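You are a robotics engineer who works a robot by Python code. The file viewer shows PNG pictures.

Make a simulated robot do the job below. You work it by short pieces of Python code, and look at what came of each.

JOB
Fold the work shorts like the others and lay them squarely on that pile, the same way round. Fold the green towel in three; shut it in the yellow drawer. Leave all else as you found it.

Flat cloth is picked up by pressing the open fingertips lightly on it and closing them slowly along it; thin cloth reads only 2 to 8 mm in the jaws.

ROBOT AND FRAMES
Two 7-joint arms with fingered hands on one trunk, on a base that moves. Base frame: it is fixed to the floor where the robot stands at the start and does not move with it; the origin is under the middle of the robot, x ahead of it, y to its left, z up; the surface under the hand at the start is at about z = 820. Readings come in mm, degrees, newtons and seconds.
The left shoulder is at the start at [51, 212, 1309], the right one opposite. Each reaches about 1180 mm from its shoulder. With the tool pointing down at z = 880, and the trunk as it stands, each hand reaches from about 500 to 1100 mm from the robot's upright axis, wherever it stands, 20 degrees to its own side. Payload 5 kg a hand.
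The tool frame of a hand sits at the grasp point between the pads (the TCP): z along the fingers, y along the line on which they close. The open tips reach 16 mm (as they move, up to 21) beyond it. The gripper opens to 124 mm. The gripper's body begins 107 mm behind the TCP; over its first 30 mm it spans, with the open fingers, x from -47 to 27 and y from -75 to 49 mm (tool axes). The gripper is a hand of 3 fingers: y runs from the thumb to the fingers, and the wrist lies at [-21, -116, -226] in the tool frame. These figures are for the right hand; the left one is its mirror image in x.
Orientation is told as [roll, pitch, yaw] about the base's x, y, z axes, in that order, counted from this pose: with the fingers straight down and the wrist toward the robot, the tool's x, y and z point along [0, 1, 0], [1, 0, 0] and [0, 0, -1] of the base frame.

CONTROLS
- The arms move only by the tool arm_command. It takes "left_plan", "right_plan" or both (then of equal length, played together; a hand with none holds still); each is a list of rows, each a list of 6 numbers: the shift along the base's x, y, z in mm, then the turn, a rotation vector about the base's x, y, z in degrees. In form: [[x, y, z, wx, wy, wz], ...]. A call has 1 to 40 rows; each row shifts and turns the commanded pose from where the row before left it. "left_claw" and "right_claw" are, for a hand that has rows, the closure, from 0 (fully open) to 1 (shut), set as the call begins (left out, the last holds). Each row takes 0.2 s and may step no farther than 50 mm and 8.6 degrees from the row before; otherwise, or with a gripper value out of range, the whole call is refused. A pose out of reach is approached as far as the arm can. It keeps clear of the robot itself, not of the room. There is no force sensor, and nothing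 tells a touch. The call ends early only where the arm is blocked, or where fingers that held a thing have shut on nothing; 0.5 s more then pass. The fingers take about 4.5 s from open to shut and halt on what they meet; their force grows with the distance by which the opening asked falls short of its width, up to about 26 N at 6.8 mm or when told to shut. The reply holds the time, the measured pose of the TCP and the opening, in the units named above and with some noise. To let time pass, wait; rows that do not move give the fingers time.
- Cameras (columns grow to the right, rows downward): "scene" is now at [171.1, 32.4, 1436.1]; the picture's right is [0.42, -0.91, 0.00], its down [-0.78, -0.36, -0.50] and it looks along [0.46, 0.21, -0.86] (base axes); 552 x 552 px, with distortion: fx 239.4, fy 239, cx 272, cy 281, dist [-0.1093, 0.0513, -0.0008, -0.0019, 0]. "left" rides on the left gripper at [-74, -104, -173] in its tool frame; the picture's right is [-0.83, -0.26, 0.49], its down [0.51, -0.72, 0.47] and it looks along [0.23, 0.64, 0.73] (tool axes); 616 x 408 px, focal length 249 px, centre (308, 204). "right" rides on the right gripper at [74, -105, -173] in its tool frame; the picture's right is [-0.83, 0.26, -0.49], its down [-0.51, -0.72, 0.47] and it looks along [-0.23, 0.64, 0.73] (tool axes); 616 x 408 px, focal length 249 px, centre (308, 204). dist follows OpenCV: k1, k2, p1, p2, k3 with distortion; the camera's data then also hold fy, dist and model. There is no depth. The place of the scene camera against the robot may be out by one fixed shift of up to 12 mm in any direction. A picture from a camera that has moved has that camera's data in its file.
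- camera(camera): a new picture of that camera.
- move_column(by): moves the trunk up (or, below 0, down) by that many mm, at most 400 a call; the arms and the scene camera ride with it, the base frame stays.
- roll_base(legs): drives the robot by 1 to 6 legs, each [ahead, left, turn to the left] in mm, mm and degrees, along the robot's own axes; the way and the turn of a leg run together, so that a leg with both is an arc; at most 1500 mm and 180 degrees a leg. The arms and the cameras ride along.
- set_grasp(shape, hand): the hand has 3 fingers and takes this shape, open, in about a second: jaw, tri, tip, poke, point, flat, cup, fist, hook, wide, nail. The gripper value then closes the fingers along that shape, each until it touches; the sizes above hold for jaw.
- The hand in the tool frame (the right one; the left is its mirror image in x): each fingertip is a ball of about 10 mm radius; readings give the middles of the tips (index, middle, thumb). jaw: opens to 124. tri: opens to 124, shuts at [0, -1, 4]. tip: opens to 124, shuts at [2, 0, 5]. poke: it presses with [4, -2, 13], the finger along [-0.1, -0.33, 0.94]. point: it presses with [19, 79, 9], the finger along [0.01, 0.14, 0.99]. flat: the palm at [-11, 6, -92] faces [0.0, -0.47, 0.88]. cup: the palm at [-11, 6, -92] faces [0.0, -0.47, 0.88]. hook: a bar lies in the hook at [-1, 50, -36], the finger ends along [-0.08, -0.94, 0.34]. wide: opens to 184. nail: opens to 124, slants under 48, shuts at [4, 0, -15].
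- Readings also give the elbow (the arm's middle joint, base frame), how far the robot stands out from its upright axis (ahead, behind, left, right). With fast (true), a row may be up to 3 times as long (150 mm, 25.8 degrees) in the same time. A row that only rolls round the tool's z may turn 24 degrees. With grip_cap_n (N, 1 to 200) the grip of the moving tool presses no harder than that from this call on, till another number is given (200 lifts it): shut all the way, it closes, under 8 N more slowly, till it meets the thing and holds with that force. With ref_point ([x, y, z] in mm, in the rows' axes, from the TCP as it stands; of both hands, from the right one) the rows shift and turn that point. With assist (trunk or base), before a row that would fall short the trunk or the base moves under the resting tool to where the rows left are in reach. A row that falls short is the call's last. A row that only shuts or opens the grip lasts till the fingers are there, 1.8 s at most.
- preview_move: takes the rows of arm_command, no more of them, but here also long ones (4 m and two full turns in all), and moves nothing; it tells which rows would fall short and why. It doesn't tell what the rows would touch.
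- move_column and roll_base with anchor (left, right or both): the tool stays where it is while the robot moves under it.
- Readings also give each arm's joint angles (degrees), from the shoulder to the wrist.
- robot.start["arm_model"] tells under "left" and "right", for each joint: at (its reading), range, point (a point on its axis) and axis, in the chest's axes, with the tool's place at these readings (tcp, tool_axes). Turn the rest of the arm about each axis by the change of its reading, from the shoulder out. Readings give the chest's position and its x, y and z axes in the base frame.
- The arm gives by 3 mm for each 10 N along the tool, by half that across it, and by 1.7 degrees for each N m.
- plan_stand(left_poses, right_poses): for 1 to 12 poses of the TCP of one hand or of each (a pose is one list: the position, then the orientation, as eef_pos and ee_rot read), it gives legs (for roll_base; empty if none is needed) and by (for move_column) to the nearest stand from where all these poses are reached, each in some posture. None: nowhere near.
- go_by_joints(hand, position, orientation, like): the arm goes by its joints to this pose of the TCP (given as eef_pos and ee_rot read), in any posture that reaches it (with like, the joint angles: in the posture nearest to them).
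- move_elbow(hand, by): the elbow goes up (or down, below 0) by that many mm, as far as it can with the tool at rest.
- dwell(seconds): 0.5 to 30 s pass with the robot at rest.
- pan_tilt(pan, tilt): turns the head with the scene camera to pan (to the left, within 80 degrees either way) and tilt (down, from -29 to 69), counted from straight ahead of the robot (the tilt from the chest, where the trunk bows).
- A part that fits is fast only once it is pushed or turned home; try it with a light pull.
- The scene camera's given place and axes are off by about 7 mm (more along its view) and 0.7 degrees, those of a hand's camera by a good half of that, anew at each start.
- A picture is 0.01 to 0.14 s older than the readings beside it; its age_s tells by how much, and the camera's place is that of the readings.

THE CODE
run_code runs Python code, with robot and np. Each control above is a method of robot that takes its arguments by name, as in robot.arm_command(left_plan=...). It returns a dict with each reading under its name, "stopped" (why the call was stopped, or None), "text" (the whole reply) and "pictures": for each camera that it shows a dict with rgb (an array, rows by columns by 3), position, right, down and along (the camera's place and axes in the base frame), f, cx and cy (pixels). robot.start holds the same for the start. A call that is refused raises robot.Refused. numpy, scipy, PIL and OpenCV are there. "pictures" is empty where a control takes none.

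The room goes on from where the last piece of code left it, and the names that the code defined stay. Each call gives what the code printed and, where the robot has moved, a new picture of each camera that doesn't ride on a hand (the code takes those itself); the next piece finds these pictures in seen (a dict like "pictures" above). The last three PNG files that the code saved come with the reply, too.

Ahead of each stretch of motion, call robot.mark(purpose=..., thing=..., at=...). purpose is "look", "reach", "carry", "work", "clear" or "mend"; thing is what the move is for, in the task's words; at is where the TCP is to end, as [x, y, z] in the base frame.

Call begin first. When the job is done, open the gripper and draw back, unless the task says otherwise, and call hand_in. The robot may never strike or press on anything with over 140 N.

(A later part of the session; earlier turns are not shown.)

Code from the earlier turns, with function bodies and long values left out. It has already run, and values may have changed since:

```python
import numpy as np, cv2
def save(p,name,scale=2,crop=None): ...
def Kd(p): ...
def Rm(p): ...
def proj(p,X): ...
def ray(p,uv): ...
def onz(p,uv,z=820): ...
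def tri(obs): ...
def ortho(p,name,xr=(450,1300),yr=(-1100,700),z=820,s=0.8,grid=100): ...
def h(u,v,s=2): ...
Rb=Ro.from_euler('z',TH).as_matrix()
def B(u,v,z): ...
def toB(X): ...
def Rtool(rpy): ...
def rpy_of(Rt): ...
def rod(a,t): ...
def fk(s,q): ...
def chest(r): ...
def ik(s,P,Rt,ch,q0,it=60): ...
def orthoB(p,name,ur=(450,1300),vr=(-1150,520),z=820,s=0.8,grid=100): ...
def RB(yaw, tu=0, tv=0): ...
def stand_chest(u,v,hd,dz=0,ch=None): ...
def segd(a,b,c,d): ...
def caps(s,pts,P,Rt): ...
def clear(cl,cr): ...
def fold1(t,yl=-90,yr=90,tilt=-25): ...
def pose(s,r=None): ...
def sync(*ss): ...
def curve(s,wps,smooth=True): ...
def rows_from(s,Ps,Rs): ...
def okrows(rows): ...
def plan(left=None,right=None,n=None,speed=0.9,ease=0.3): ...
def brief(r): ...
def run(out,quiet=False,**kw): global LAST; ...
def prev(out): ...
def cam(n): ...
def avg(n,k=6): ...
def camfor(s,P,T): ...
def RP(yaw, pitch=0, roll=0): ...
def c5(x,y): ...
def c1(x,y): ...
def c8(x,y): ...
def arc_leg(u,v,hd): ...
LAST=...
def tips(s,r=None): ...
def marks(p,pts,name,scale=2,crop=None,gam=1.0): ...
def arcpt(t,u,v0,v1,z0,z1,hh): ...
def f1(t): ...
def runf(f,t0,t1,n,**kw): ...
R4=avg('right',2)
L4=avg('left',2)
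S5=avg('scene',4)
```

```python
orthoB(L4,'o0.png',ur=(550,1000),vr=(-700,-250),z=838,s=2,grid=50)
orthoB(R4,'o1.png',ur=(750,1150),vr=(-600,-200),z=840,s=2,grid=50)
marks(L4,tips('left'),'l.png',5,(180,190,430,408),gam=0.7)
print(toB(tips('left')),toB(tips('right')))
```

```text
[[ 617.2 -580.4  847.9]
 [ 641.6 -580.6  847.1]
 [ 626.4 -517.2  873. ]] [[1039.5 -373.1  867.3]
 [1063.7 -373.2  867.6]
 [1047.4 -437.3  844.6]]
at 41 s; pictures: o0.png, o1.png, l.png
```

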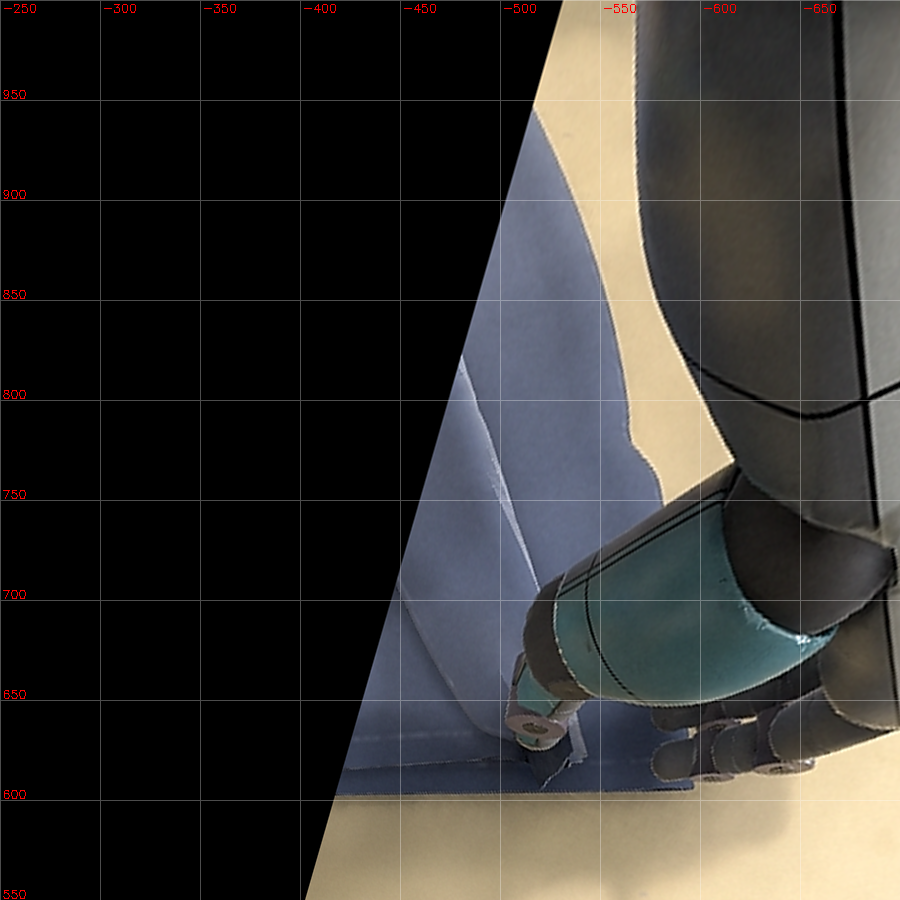

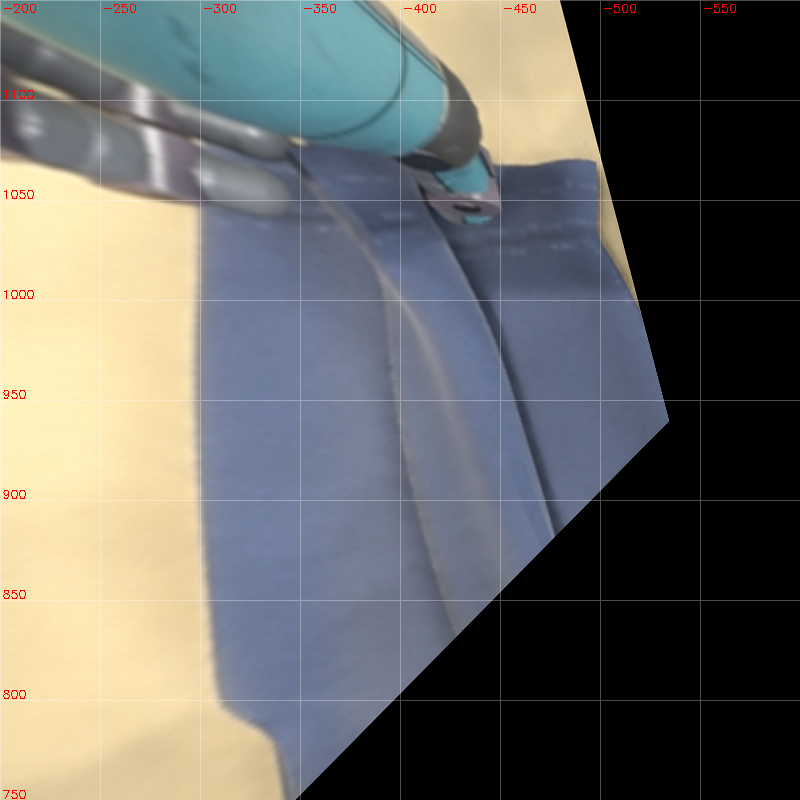

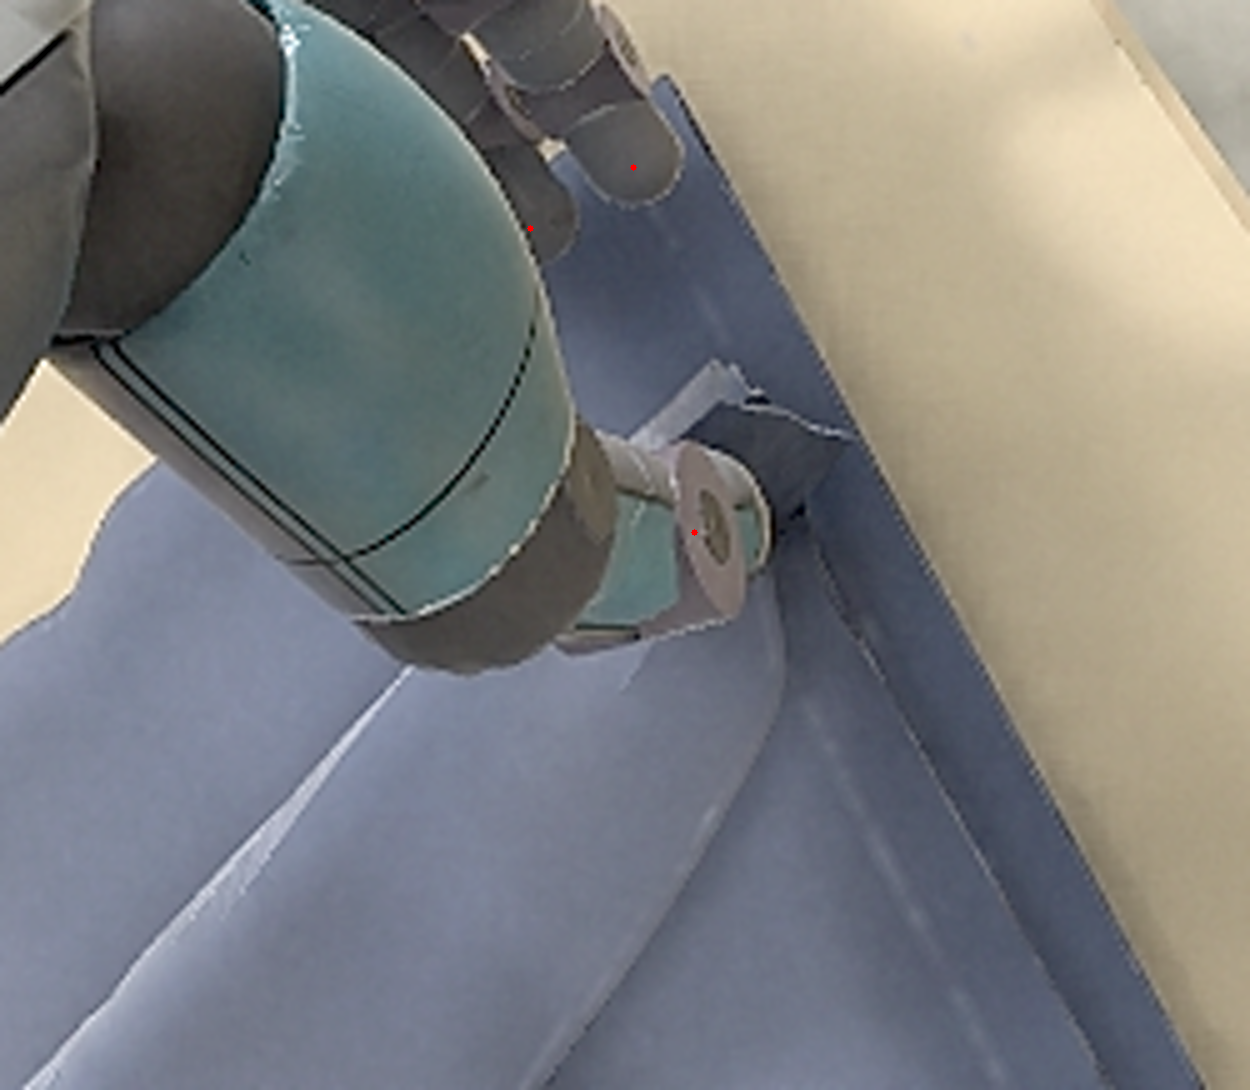

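```python
def tipat(s,which,u,v,z,T):
    ft=np.array(LAST[s+'_fingertips']);t=ft[2] if which=='thumb' else ft[:2].mean(0)
    return (B(u,v,z)-T@t,T)
robot.mark(purpose="work",thing="work shorts",at=list(B(635,-680,855)))
wl=[tipat('left','thumb',630,-535,858,RB(-90,5)),tipat('left','thumb',636,-575,847,RB(-90,-8)),tipat('left','thumb',640,-640,844,RB(-90,-10))]
wr=[tipat('right','f',1046,-400,853,RB(90,5)),tipat('right','f',1040,-445,843,RB(90,-8)),tipat('right','f',1035,-510,840,RB(90,-10))]
r=run(plan(left=wl,right=wr,n=12))
R4=avg('right',2);L4=avg('left',2);S5=avg('scene',4)
marks(R4,[],'r.png',2,gam=0.7);marks(L4,[],'l.png',2,gam=0.7);marks(S5,[],'s.png',4,(80,220,400,440))
```

```text
t 43.8 stopped None
  left uvz [ 637.9 -672.8  852.2] dev [-1.8  1.3 -0.4] rot [ -0.1  -9.8 -90. ] w 47.8 q [60.6, 8.8, -78.7, 111.9, 64.4, -64.8, -27.4] elb [ 450. -144.  951.]
  right uvz [1030.3 -541.4  851.5] dev [-0.9  0.2  1.1] rot [-0.2 10.  89.8] w 46.9 q [91.2, 60.2, -89.6, 87.3, 100.2, -52.5, -44.0] elb [ 778. -941. 1223.]
["left joints allow a turn about the tool's z of: [180.0, -140.0]", "right joints allow a turn about the tool's z of: [190.0, -140.0]"]
at 44 s; pictures: scene, r.png, l.png, s.png
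```

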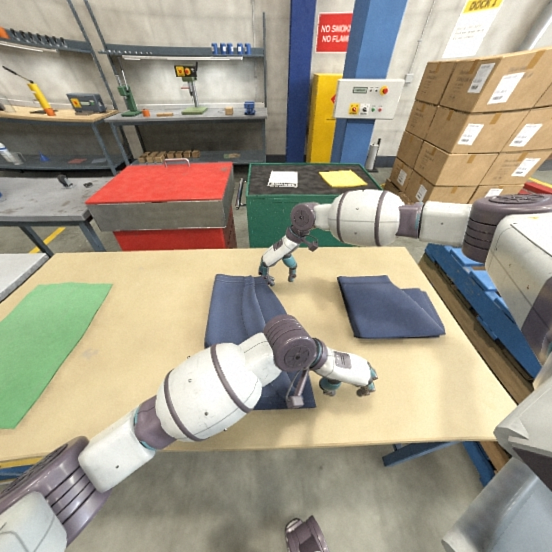

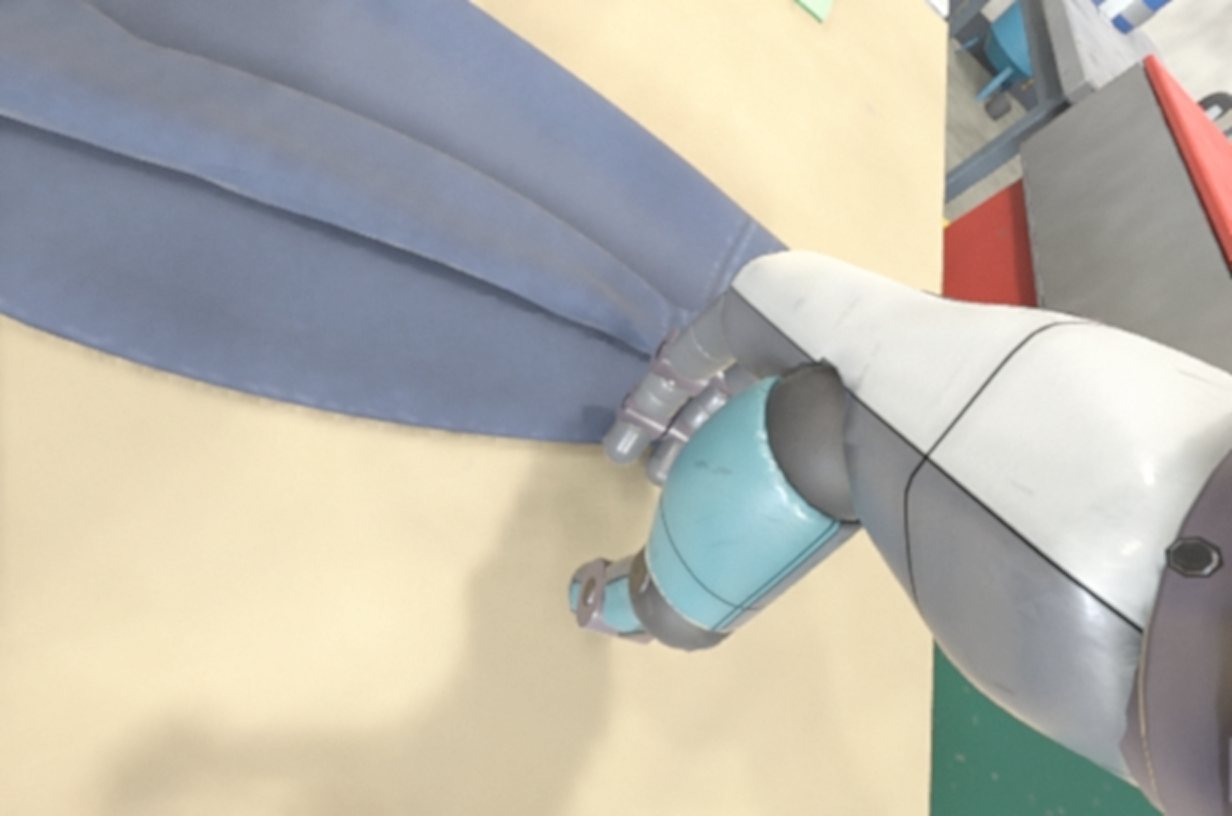

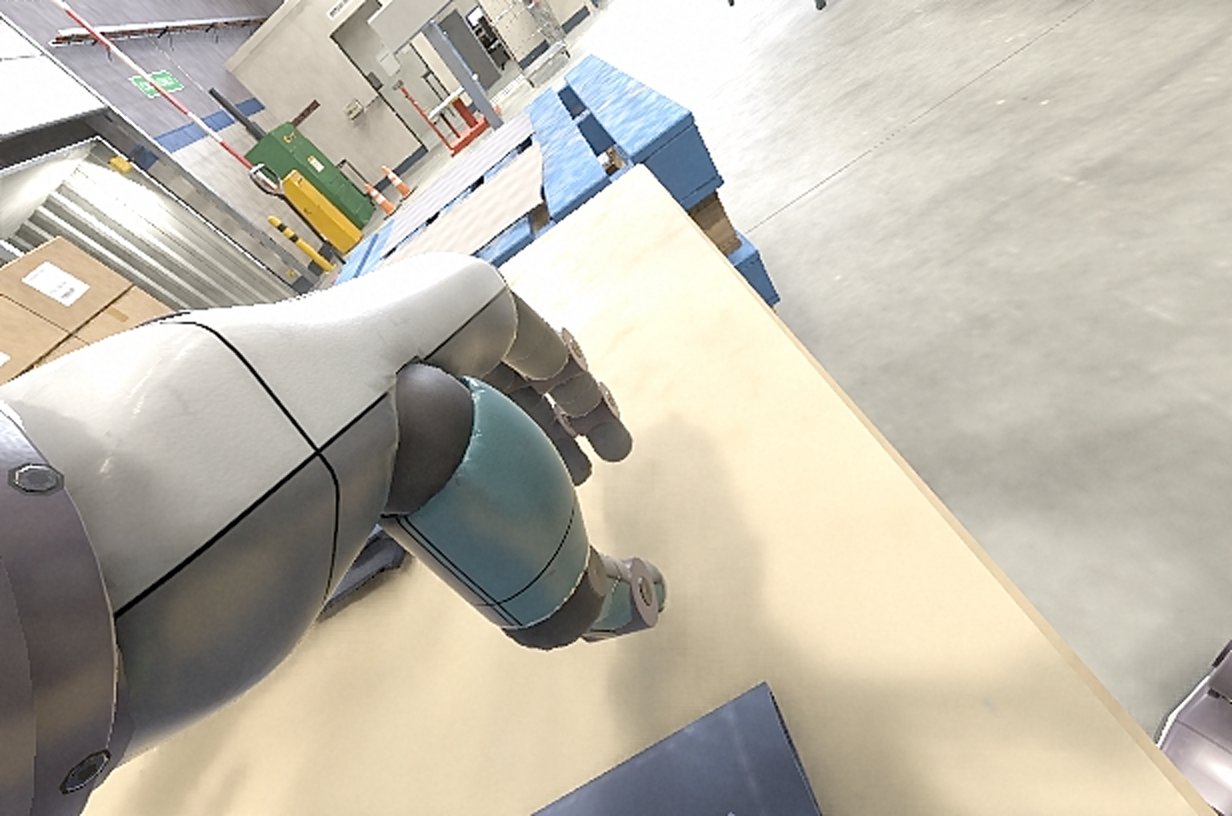

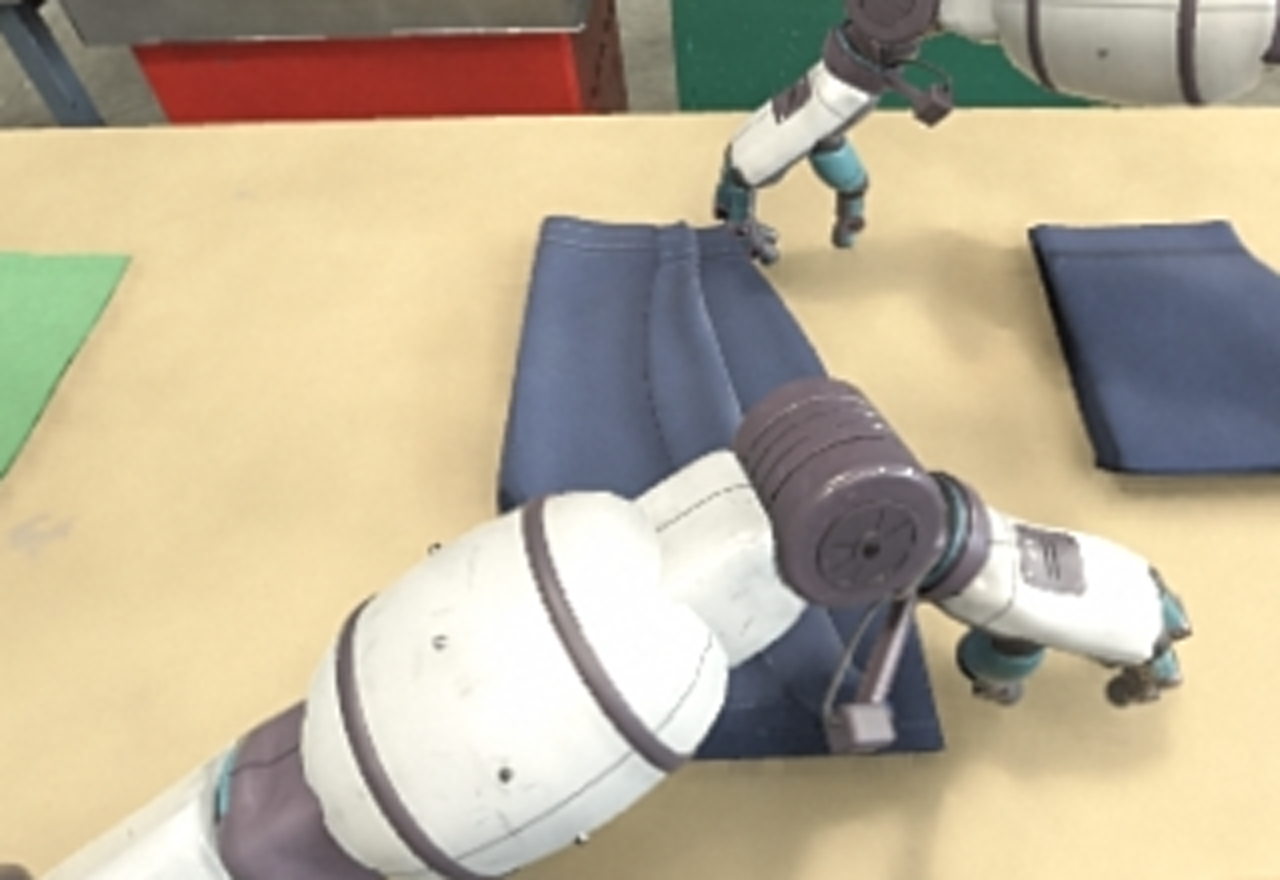

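```python
OPEN={'left':np.array(robot.start['left_fingertips']),'right':np.array(robot.start['right_fingertips'])}
def level(s,yaw,roll,ft=None):
    ft=OPEN[s] if ft is None else np.array(ft)
    ps=np.linspace(-15,15,301)
    d=[abs((ft@RP(yaw,p,roll).T)[:2,2].min()-(ft@RP(yaw,p,roll).T)[2,2]) for p in ps]
    return RP(yaw,ps[int(np.argmin(d))],roll)
TLa=level('left',0,-28);TRa=level('right',13,0)
print(rpy_of(Rb.T@TLa),OPEN['left']@TLa.T,OPEN['right']@TRa.T)
wl=[(B(660,-600,915),RP(-78,0,0)),(B(780,-300,925),RP(-20,3,-20)),(B(825,-290,905),TLa)]
wr=[(B(1010,-560,905),RP(72,0,0)),(B(880,-520,925),RP(25,0,0)),(B(855,-480,910),TRa)]
out=plan(left=wl,right=wr,n=20)
pr=robot.preview_move(**{s+'_plan':rows_from(s,*x) for s,x in out.items()});print(pr['text'],len(out['left'][0]))
if 'fall short' not in pr['text']:
    robot.mark(purpose="mend",thing="work shorts",at=list(B(855,-480,910)))
    r=run(out,left_claw=0,right_claw=0)
    R4=avg('right',2);L4=avg('left',2);S5=avg('scene',4)
    orthoB(L4,'l.png',ur=(550,1150),vr=(-700,-200),z=832,s=1.6,grid=50);orthoB(R4,'r.png',ur=(550,1150),vr=(-700,-200),z=832,s=1.6,grid=50);orthoB(S5,'s.png',ur=(550,1150),vr=(-700,-200),z=832,s=1.6,grid=50)
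```

```text
[-28.   -4.1  -0. ] [[ 71.    2.3   6.4]
 [ 68.4  24.5  -6.7]
 [-71.  -13.4  -6.6]] [[ 61.6  36.5  -3.1]
 [ 72.5  13.6  -3.6]
 [-66.  -28.7  -3.7]]
every row is in reach
left fingertips at the last pose, as now bent (base frame): [[896.0, -140.0, 907.0], [893.0, -119.0, 895.0], [828.0, -144.0, 900.0]]
right fingertips at the last pose, as now bent (base frame): [[953.0, -298.0, 907.0], [963.0, -320.0, 907.0], [895.0, -332.0, 907.0]] 20
t 48.3 stopped None
  left uvz [ 823.7 -288.8  904.6] dev [-1.3  1.2 -0.4] rot [-27.9  -4.3   0.1] w 117.0 q [52.3, 32.4, -45.3, 111.4, 50.5, -59.4, 34.3] elb [299.   0. 971.]
  right uvz [ 853.1 -480.7  912.1] dev [-1.9 -0.7  2.1] rot [ 0.2 -1.  13. ] w 115.8 q [85.2, 63.1, -88.4, 131.8, 29.6, -79.9, 89.7] elb [ 758. -966. 1207.]
["left joints allow a turn about the tool's z of: [200.0, -130.0]", "right joints allow a turn about the tool's z of: [80.0, -250.0]"]
at 48 s; pictures: scene, l.png, r.png, s.png
```

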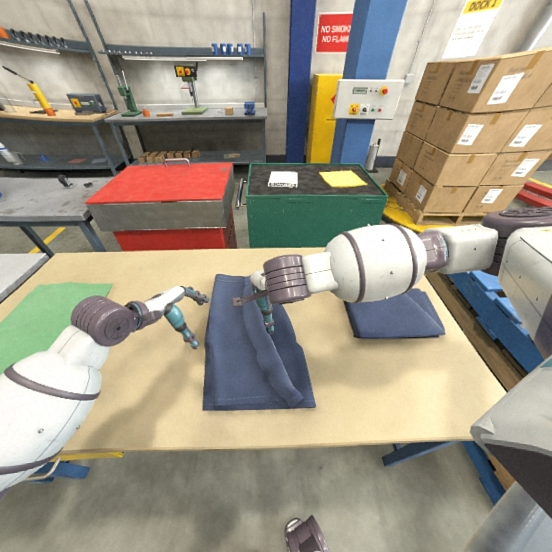

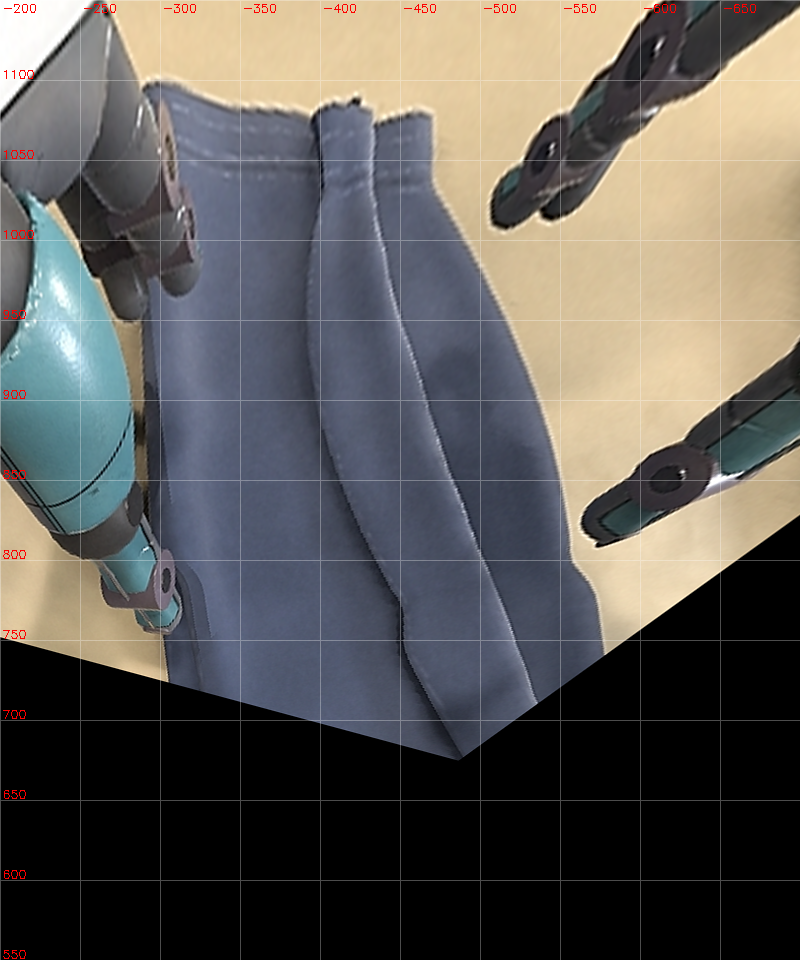

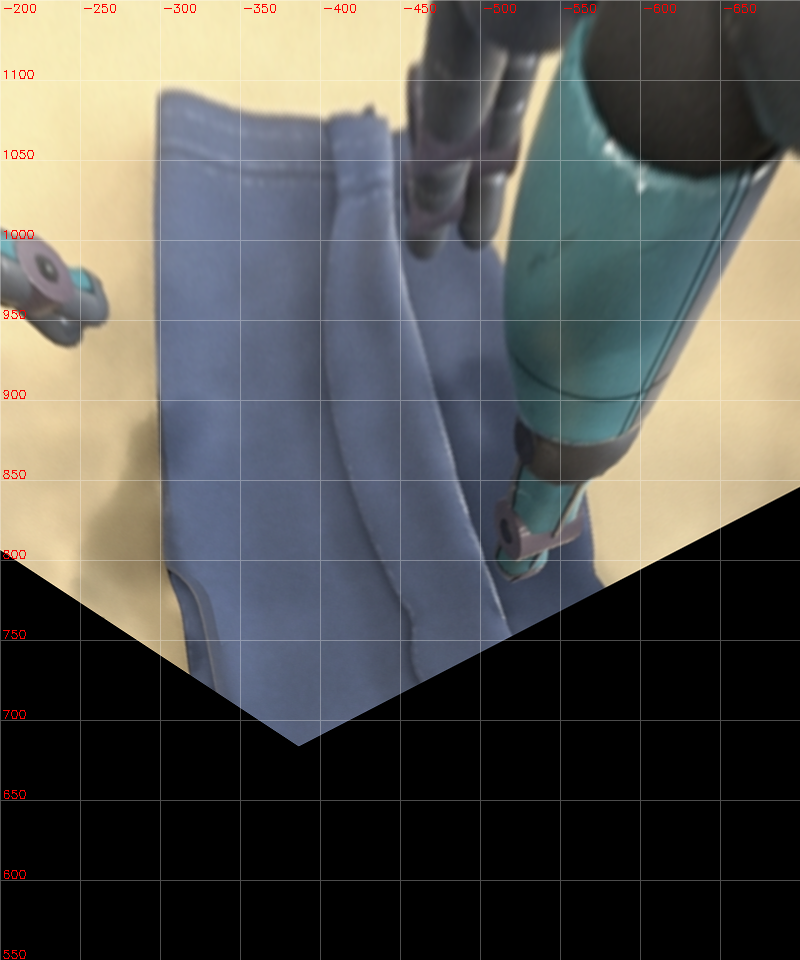

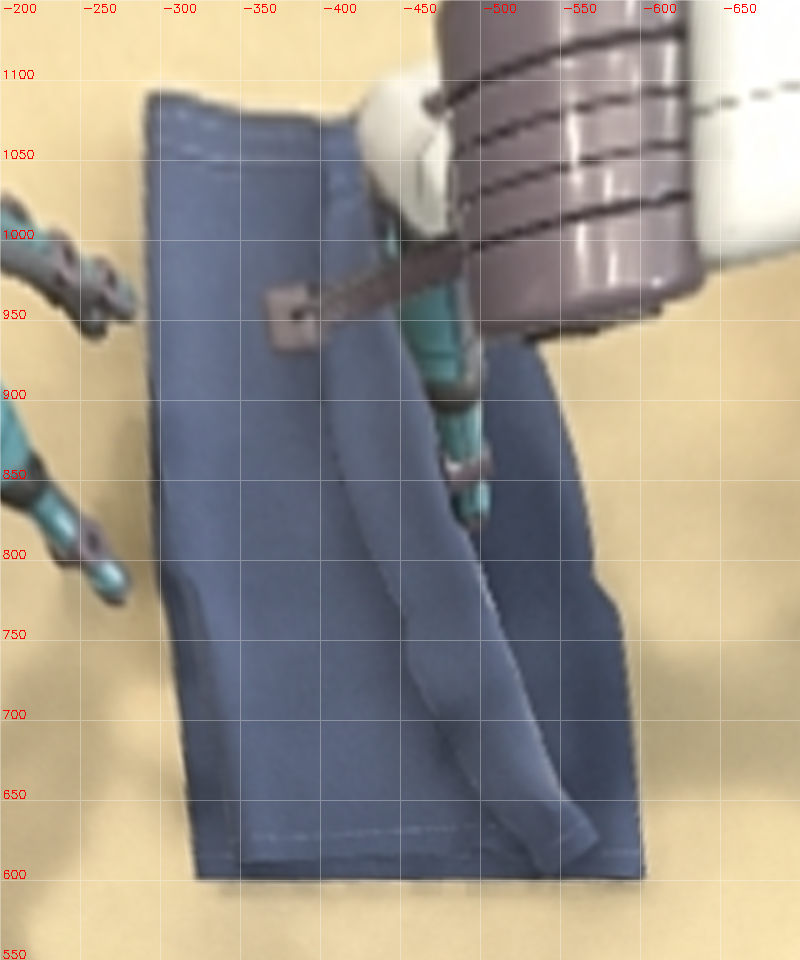

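```python
out=plan(left=[(B(848,-340,870),TLa),(B(850,-343,841),TLa)],right=[(B(854,-441,870),TRa),(B(854,-438,838),TRa)],n=7)
pr=robot.preview_move(**{s+'_plan':rows_from(s,*x) for s,x in out.items()});print(pr['text'])
if 'fall short' not in pr['text']:
    r=run(out)
    print(toB(tips('left')),toB(tips('right')),r['left_fingertips'],r['right_fingertips'])
    R4=avg('right',2);L4=avg('left',2);S5=avg('scene',4)
    marks(R4,[],'r.png',2,gam=0.7);marks(L4,[],'l.png',2,gam=0.7)
```

```text
every row is in reach
left fingertips at the last pose, as now bent (base frame): [[968.0, -181.0, 847.0], [965.0, -160.0, 834.0], [826.0, -198.0, 834.0]]
right fingertips at the last pose, as now bent (base frame): [[980.0, -242.0, 836.0], [990.0, -264.0, 835.0], [852.0, -306.0, 836.0]]
t 52.3 stopped None
  left uvz [ 848.6 -342.1  841.1] dev [-1.4  0.9  0.1] rot [-27.9  -4.1   0.1] w 117.0 q [50.5, 26.2, -49.7, 105.2, 43.5, -55.3, 34.9] elb [321. -43. 942.]
  right uvz [ 853.2 -438.   839.6] dev [-0.8 -0.   1.6] rot [ 0.1 -1.  13. ] w 115.8 q [80.6, 55.5, -91.1, 124.6, 22.9, -78.6, 93.2] elb [ 774. -917. 1163.]
["left joints allow a turn about the tool's z of: [190.0, -140.0]", "right joints allow a turn about the tool's z of: [80.0, -70.0]"]
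[[ 919.  -352.5  847.1]
 [ 919.9 -329.8  834. ]
 [ 777.6 -343.6  834.3]] [[ 919.8 -414.2  836.4]
 [ 926.5 -437.3  835.9]
 [ 782.9 -454.3  836.7]] [[-9.8, 70.6, 4.1], [16.4, 70.6, 5.1], [-0.3, -71.3, 2.1]] [[8.1, 70.2, 4.4], [-15.9, 71.5, 4.9], [0.0, -72.2, 1.6]]
at 52 s; pictures: scene, r.png, l.png
```

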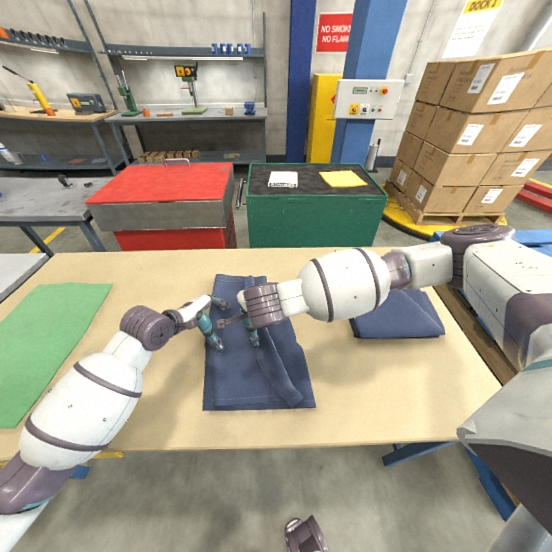

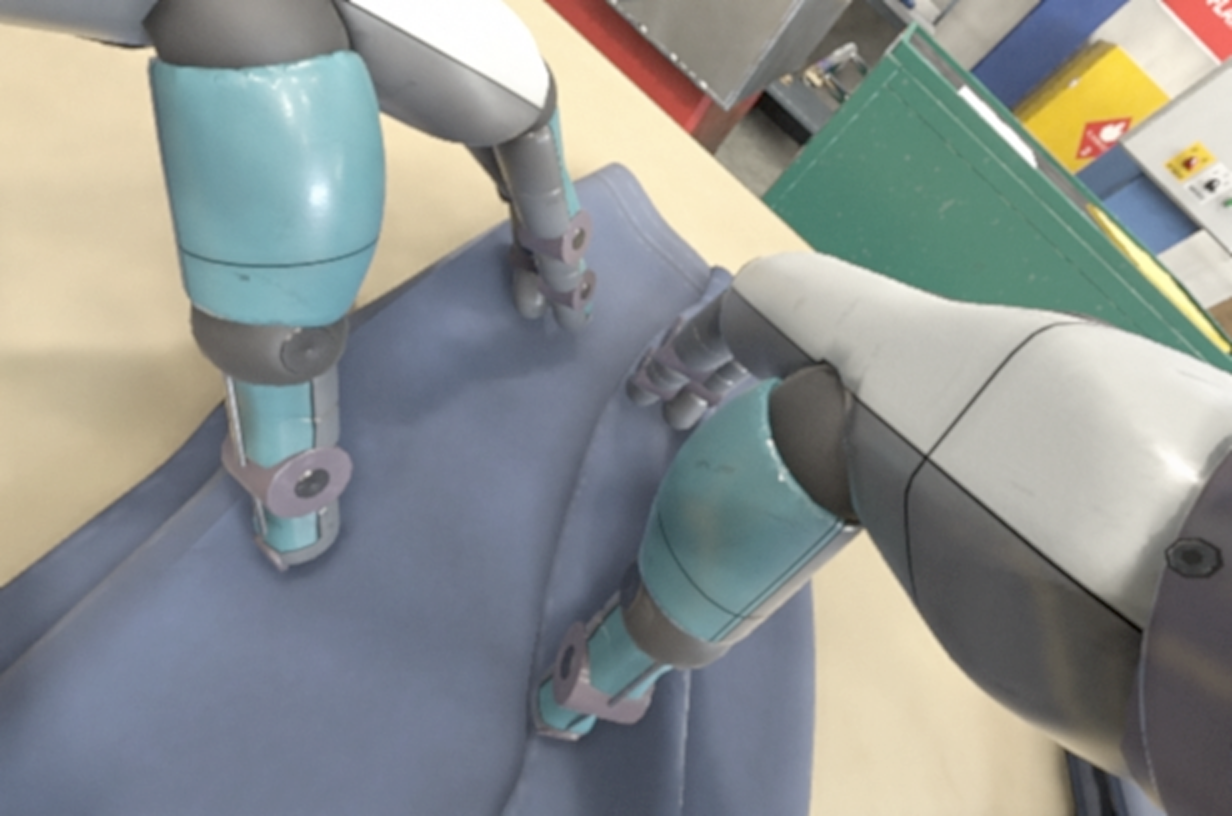

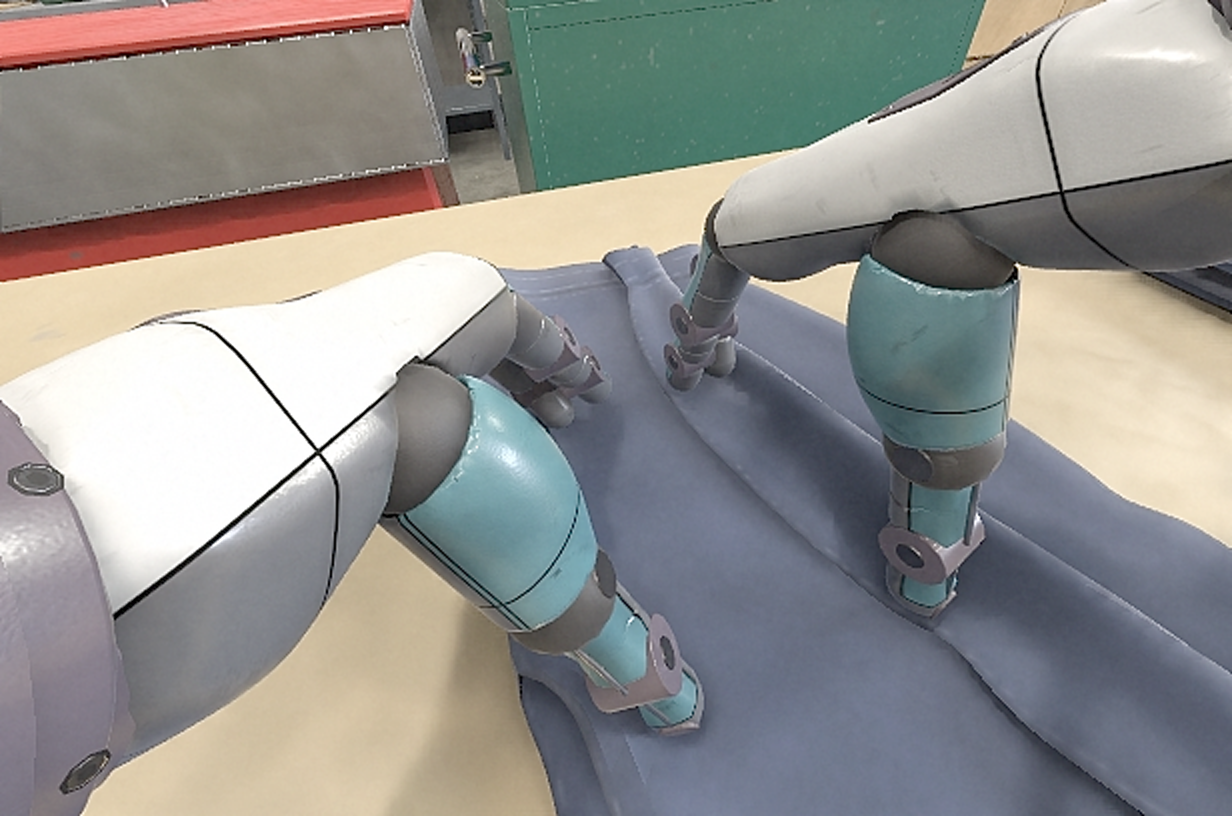

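```python
r=run(plan(left=[(B(850,-343,837.5),TLa)],right=[(B(854,-438,834),TRa)],n=2))
print(r['left_fingertips'],r['right_fingertips'])
r=run(plan(right=[(B(866,-488,834),TRa)],n=6))
print(r['left_fingertips'],r['right_fingertips'])
R4=avg('right',2);L4=avg('left',2);S5=avg('scene',4)
marks(L4,[],'l.png',2,gam=0.7);orthoB(S5,'s.png',ur=(550,1150),vr=(-700,-200),z=832,s=1.6,grid=50)
```

```text
t 55.2 stopped None
  left uvz [ 848.3 -342.   838.7] dev [-1.7  1.   1.2] rot [-27.9  -4.1   0.1] w 117.0 q [50.4, 26.2, -49.8, 105.0, 43.5, -55.1, 34.7] elb [319. -44. 942.]
  right uvz [ 853.1 -437.9  836.8] dev [-0.9  0.1  2.8] rot [ 0.1 -1.  13. ] w 122.2 q [80.3, 55.4, -91.1, 124.4, 22.6, -78.4, 93.3] elb [ 773. -917. 1161.]
["left joints allow a turn about the tool's z of: [190.0, -140.0]", "right joints allow a turn about the tool's z of: [80.0, -70.0]"]
[[-9.8, 70.6, 4.1], [16.4, 70.6, 5.1], [-0.2, -72.9, 1.4]] [[8.1, 70.2, 4.4], [-15.9, 71.5, 4.9], [0.0, -72.2, 1.6]]
t 56.8 stopped None
  left uvz [ 848.2 -342.2  838.5] dev [-1.8  0.8  1. ] rot [-27.9  -4.    0.2] w 120.6 q [50.5, 26.2, -49.7, 105.2, 43.4, -55.4, 34.9] elb [320. -44. 940.]
  right uvz [ 864.2 -487.2  836.7] dev [-1.8  0.8  2.7] rot [ 0.2 -0.7 13. ] w 117.0 q [80.5, 61.9, -91.6, 125.9, 22.9, -73.7, 91.7] elb [ 754. -962. 1181.]
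["right joints allow a turn about the tool's z of: [90.0, -70.0]"]
[[-9.8, 70.6, 4.1], [16.5, 72.2, 5.3], [0.0, -71.8, 2.1]] [[8.1, 70.2, 4.4], [-15.9, 71.5, 4.9], [-0.2, -72.8, 1.9]]
at 57 s; pictures: scene, l.png, s.png
```

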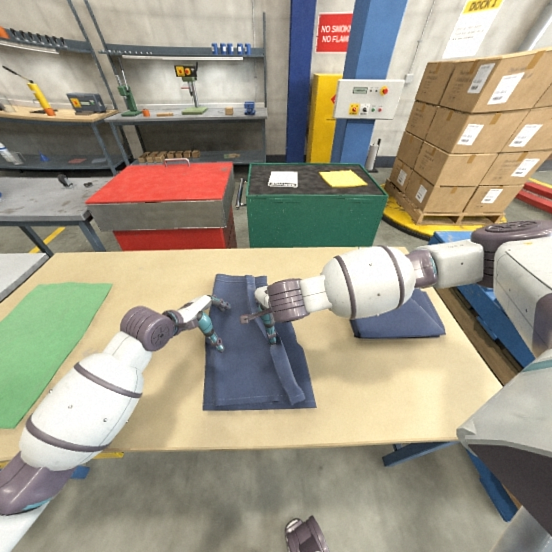

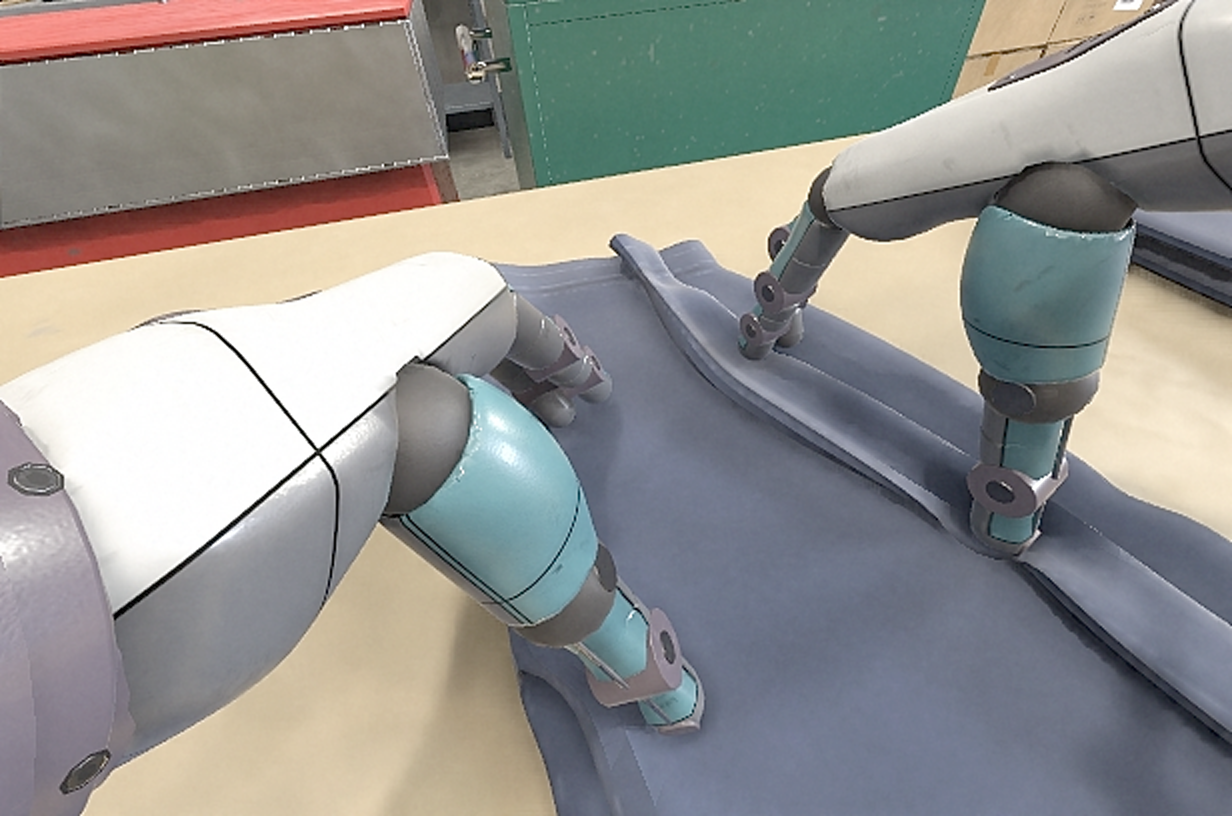

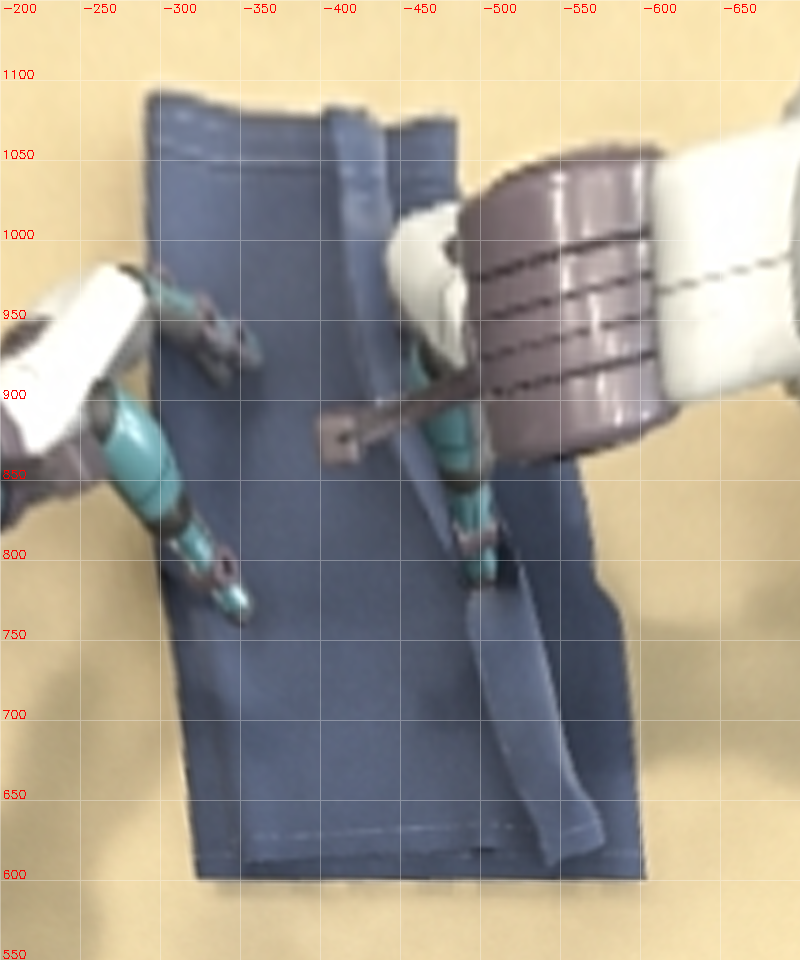

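```python
TRb=RP(13,0.3,0)
r=run(plan(right=[(B(872,-510,832.5),TRb),(B(882,-556,832),TRb)],n=8))
print(r['left_fingertips'],r['right_fingertips'])
R4=avg('right',2);L4=avg('left',2);S5=avg('scene',4)
marks(L4,[],'l.png',2,gam=0.7);marks(R4,[],'r.png',2,gam=0.7);orthoB(S5,'s.png',ur=(550,1150),vr=(-700,-200),z=832,s=1.6,grid=50)
```

```text
t 61.1 stopped None
  left uvz [ 848.3 -342.1  838.5] dev [-1.7  0.9  1. ] rot [-27.9  -4.    0.2] w 111.2 q [50.6, 26.2, -49.7, 105.2, 43.5, -55.4, 34.8] elb [320. -44. 940.]
  right uvz [ 880.6 -556.1  833.7] dev [-1.4 -0.1  1.7] rot [ 0.2 -0.5 13. ] w 122.4 q [80.1, 70.4, -92.5, 126.5, 22.9, -66.1, 89.0] elb [  718. -1017.  1210.]
["right joints allow a turn about the tool's z of: [90.0, -50.0]"]
[[-9.8, 70.6, 4.1], [15.1, 70.6, 4.9], [-0.6, -67.8, 1.4]] [[8.9, 71.0, 4.1], [-15.9, 71.5, 4.9], [-1.4, -72.1, 2.6]]
at 61 s; pictures: scene, l.png, r.png, s.png
```

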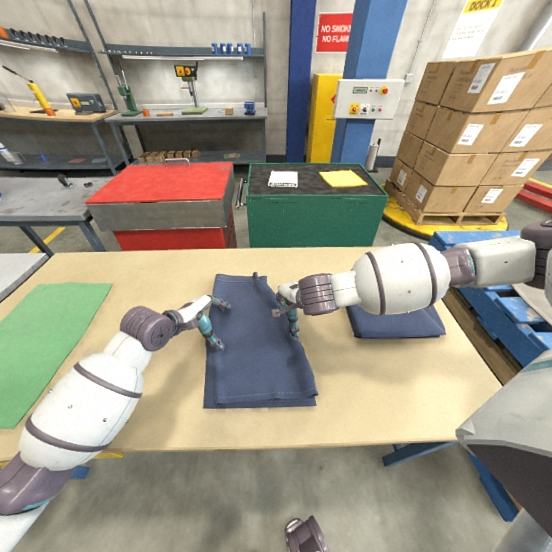

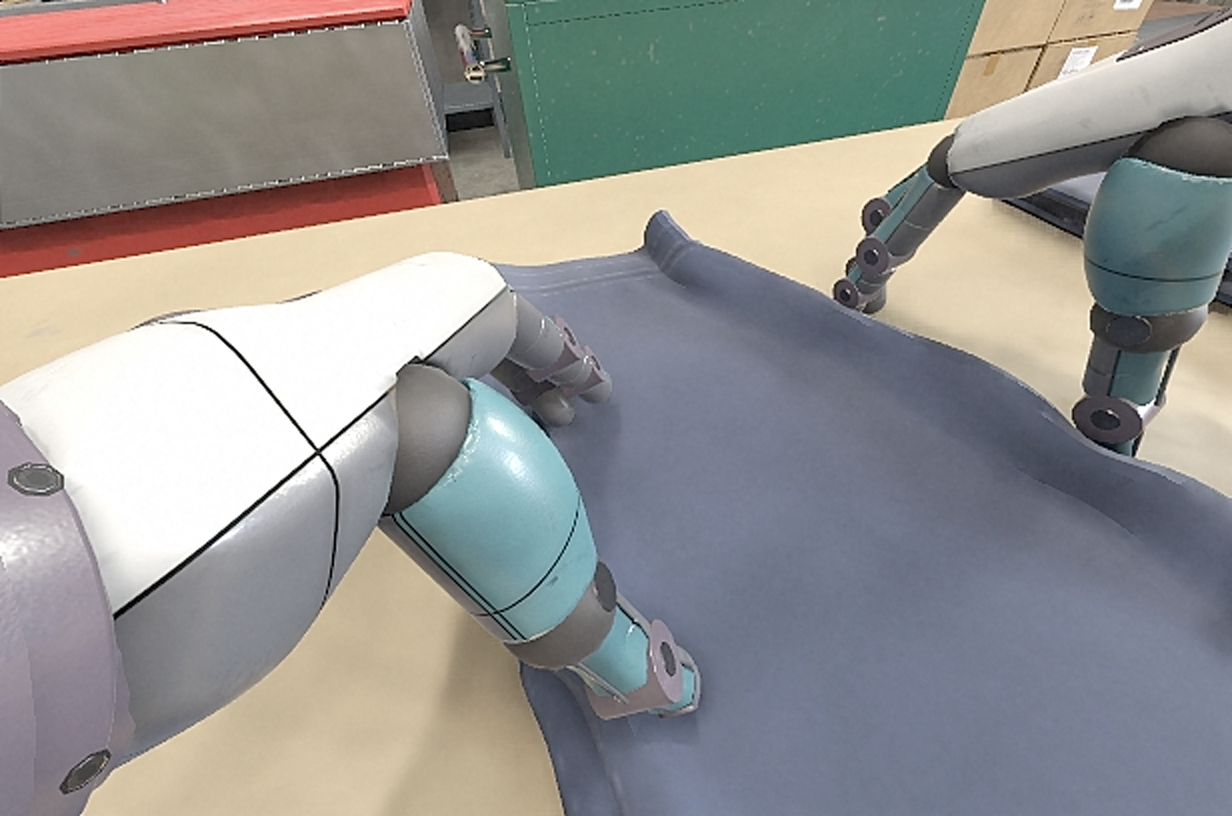

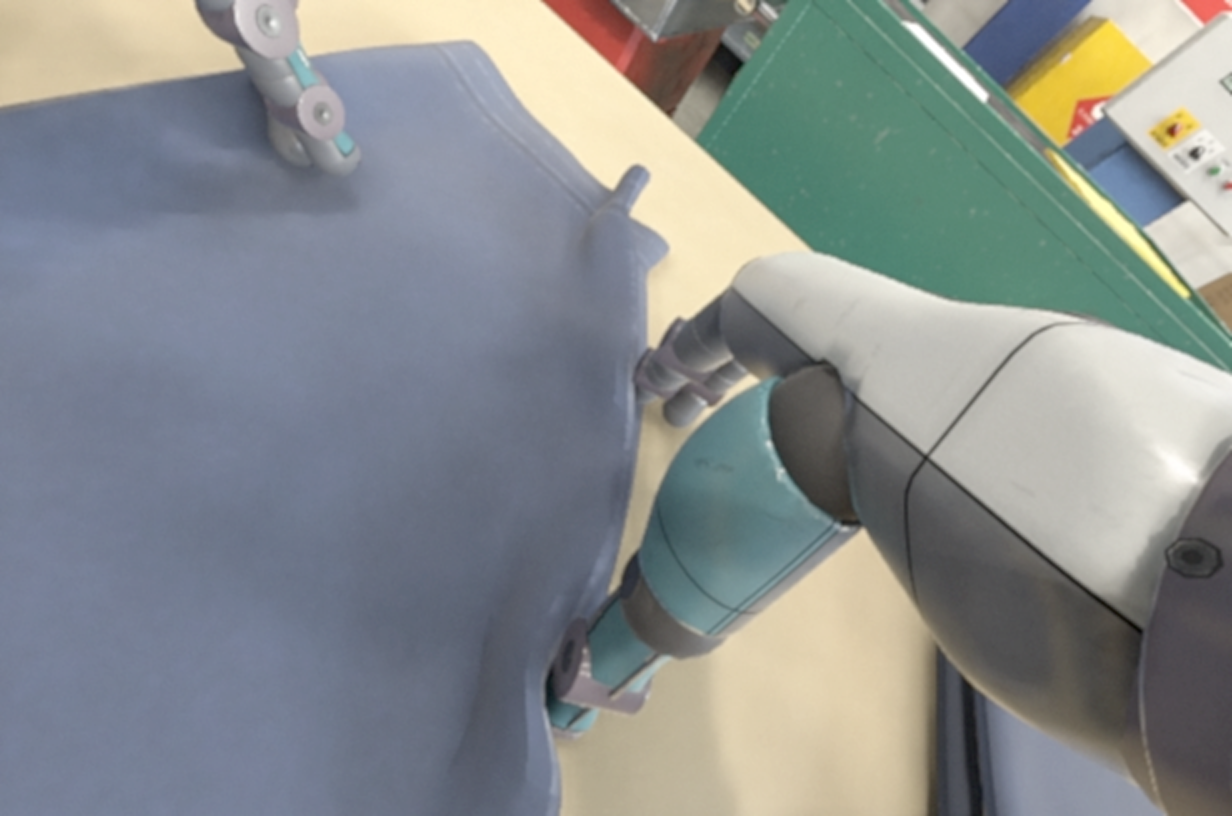

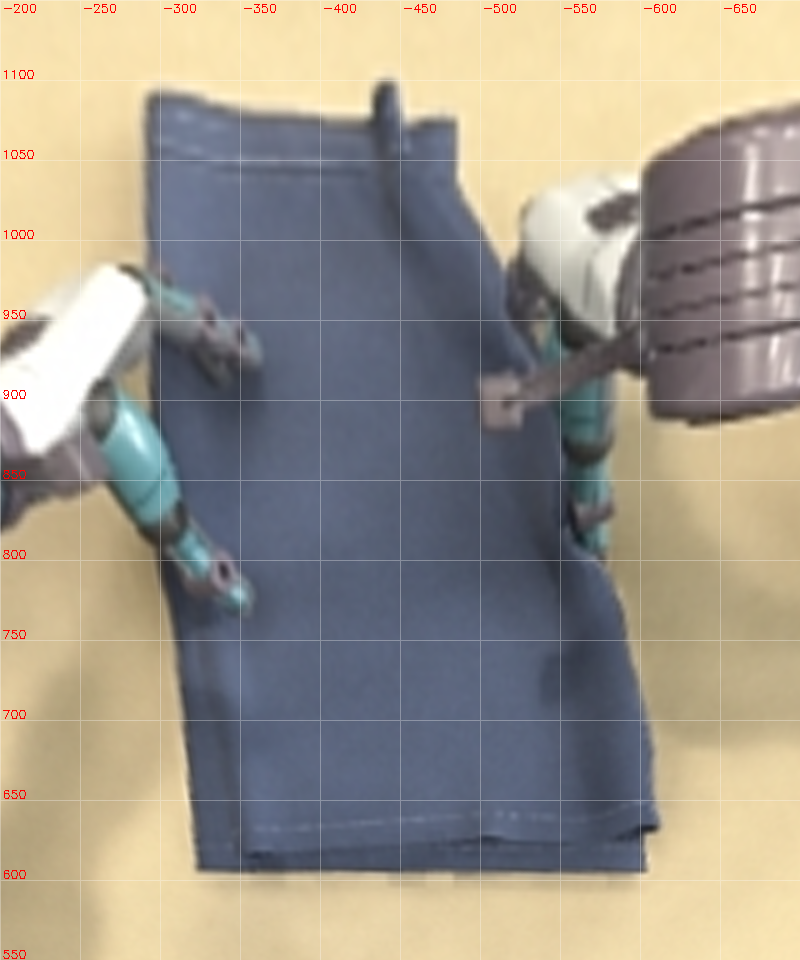

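```python
robot.mark(purpose="reach",thing="work shorts",at=list(B(812,-535,838)))
TLg=level('left',0,-8);TRg=level('right',0,5)
r=run(plan(left=[(B(850,-343,858),TLa),(B(825,-340,893),level('left',0,-16))],right=[(B(884,-588,842),TRb),(B(870,-605,872),RP(9,0,2)),(B(830,-580,900),TRg)],n=8))
R4=avg('right',2);L4=avg('left',2);S5=avg('scene',4)
marks(L4,[],'l.png',2,gam=0.7);marks(R4,[],'r.png',2,gam=0.7);orthoB(S5,'s.png',ur=(550,1150),vr=(-700,-200),z=830,s=1.6,grid=50)
```

```text
t 63.5 stopped None
  left uvz [ 823.7 -338.5  892.6] dev [-1.3  1.5 -0.4] rot [-16.   -3.2   0.1] w 121.9 q [54.6, 26.6, -51.8, 114.6, 34.1, -70.1, 40.8] elb [340. -31. 960.]
  right uvz [ 828.  -580.1  901.5] dev [-2.  -0.1  1.5] rot [ 5.  -1.3 -0.1] w 122.2 q [80.5, 76.1, -89.8, 139.0, 23.8, -77.6, 103.2] elb [  693. -1049.  1236.]
["left joints allow a turn about the tool's z of: [210.0, -60.0]", "right joints allow a turn about the tool's z of: [70.0, -60.0]"]
at 63 s; pictures: scene, l.png, r.png, s.png
```

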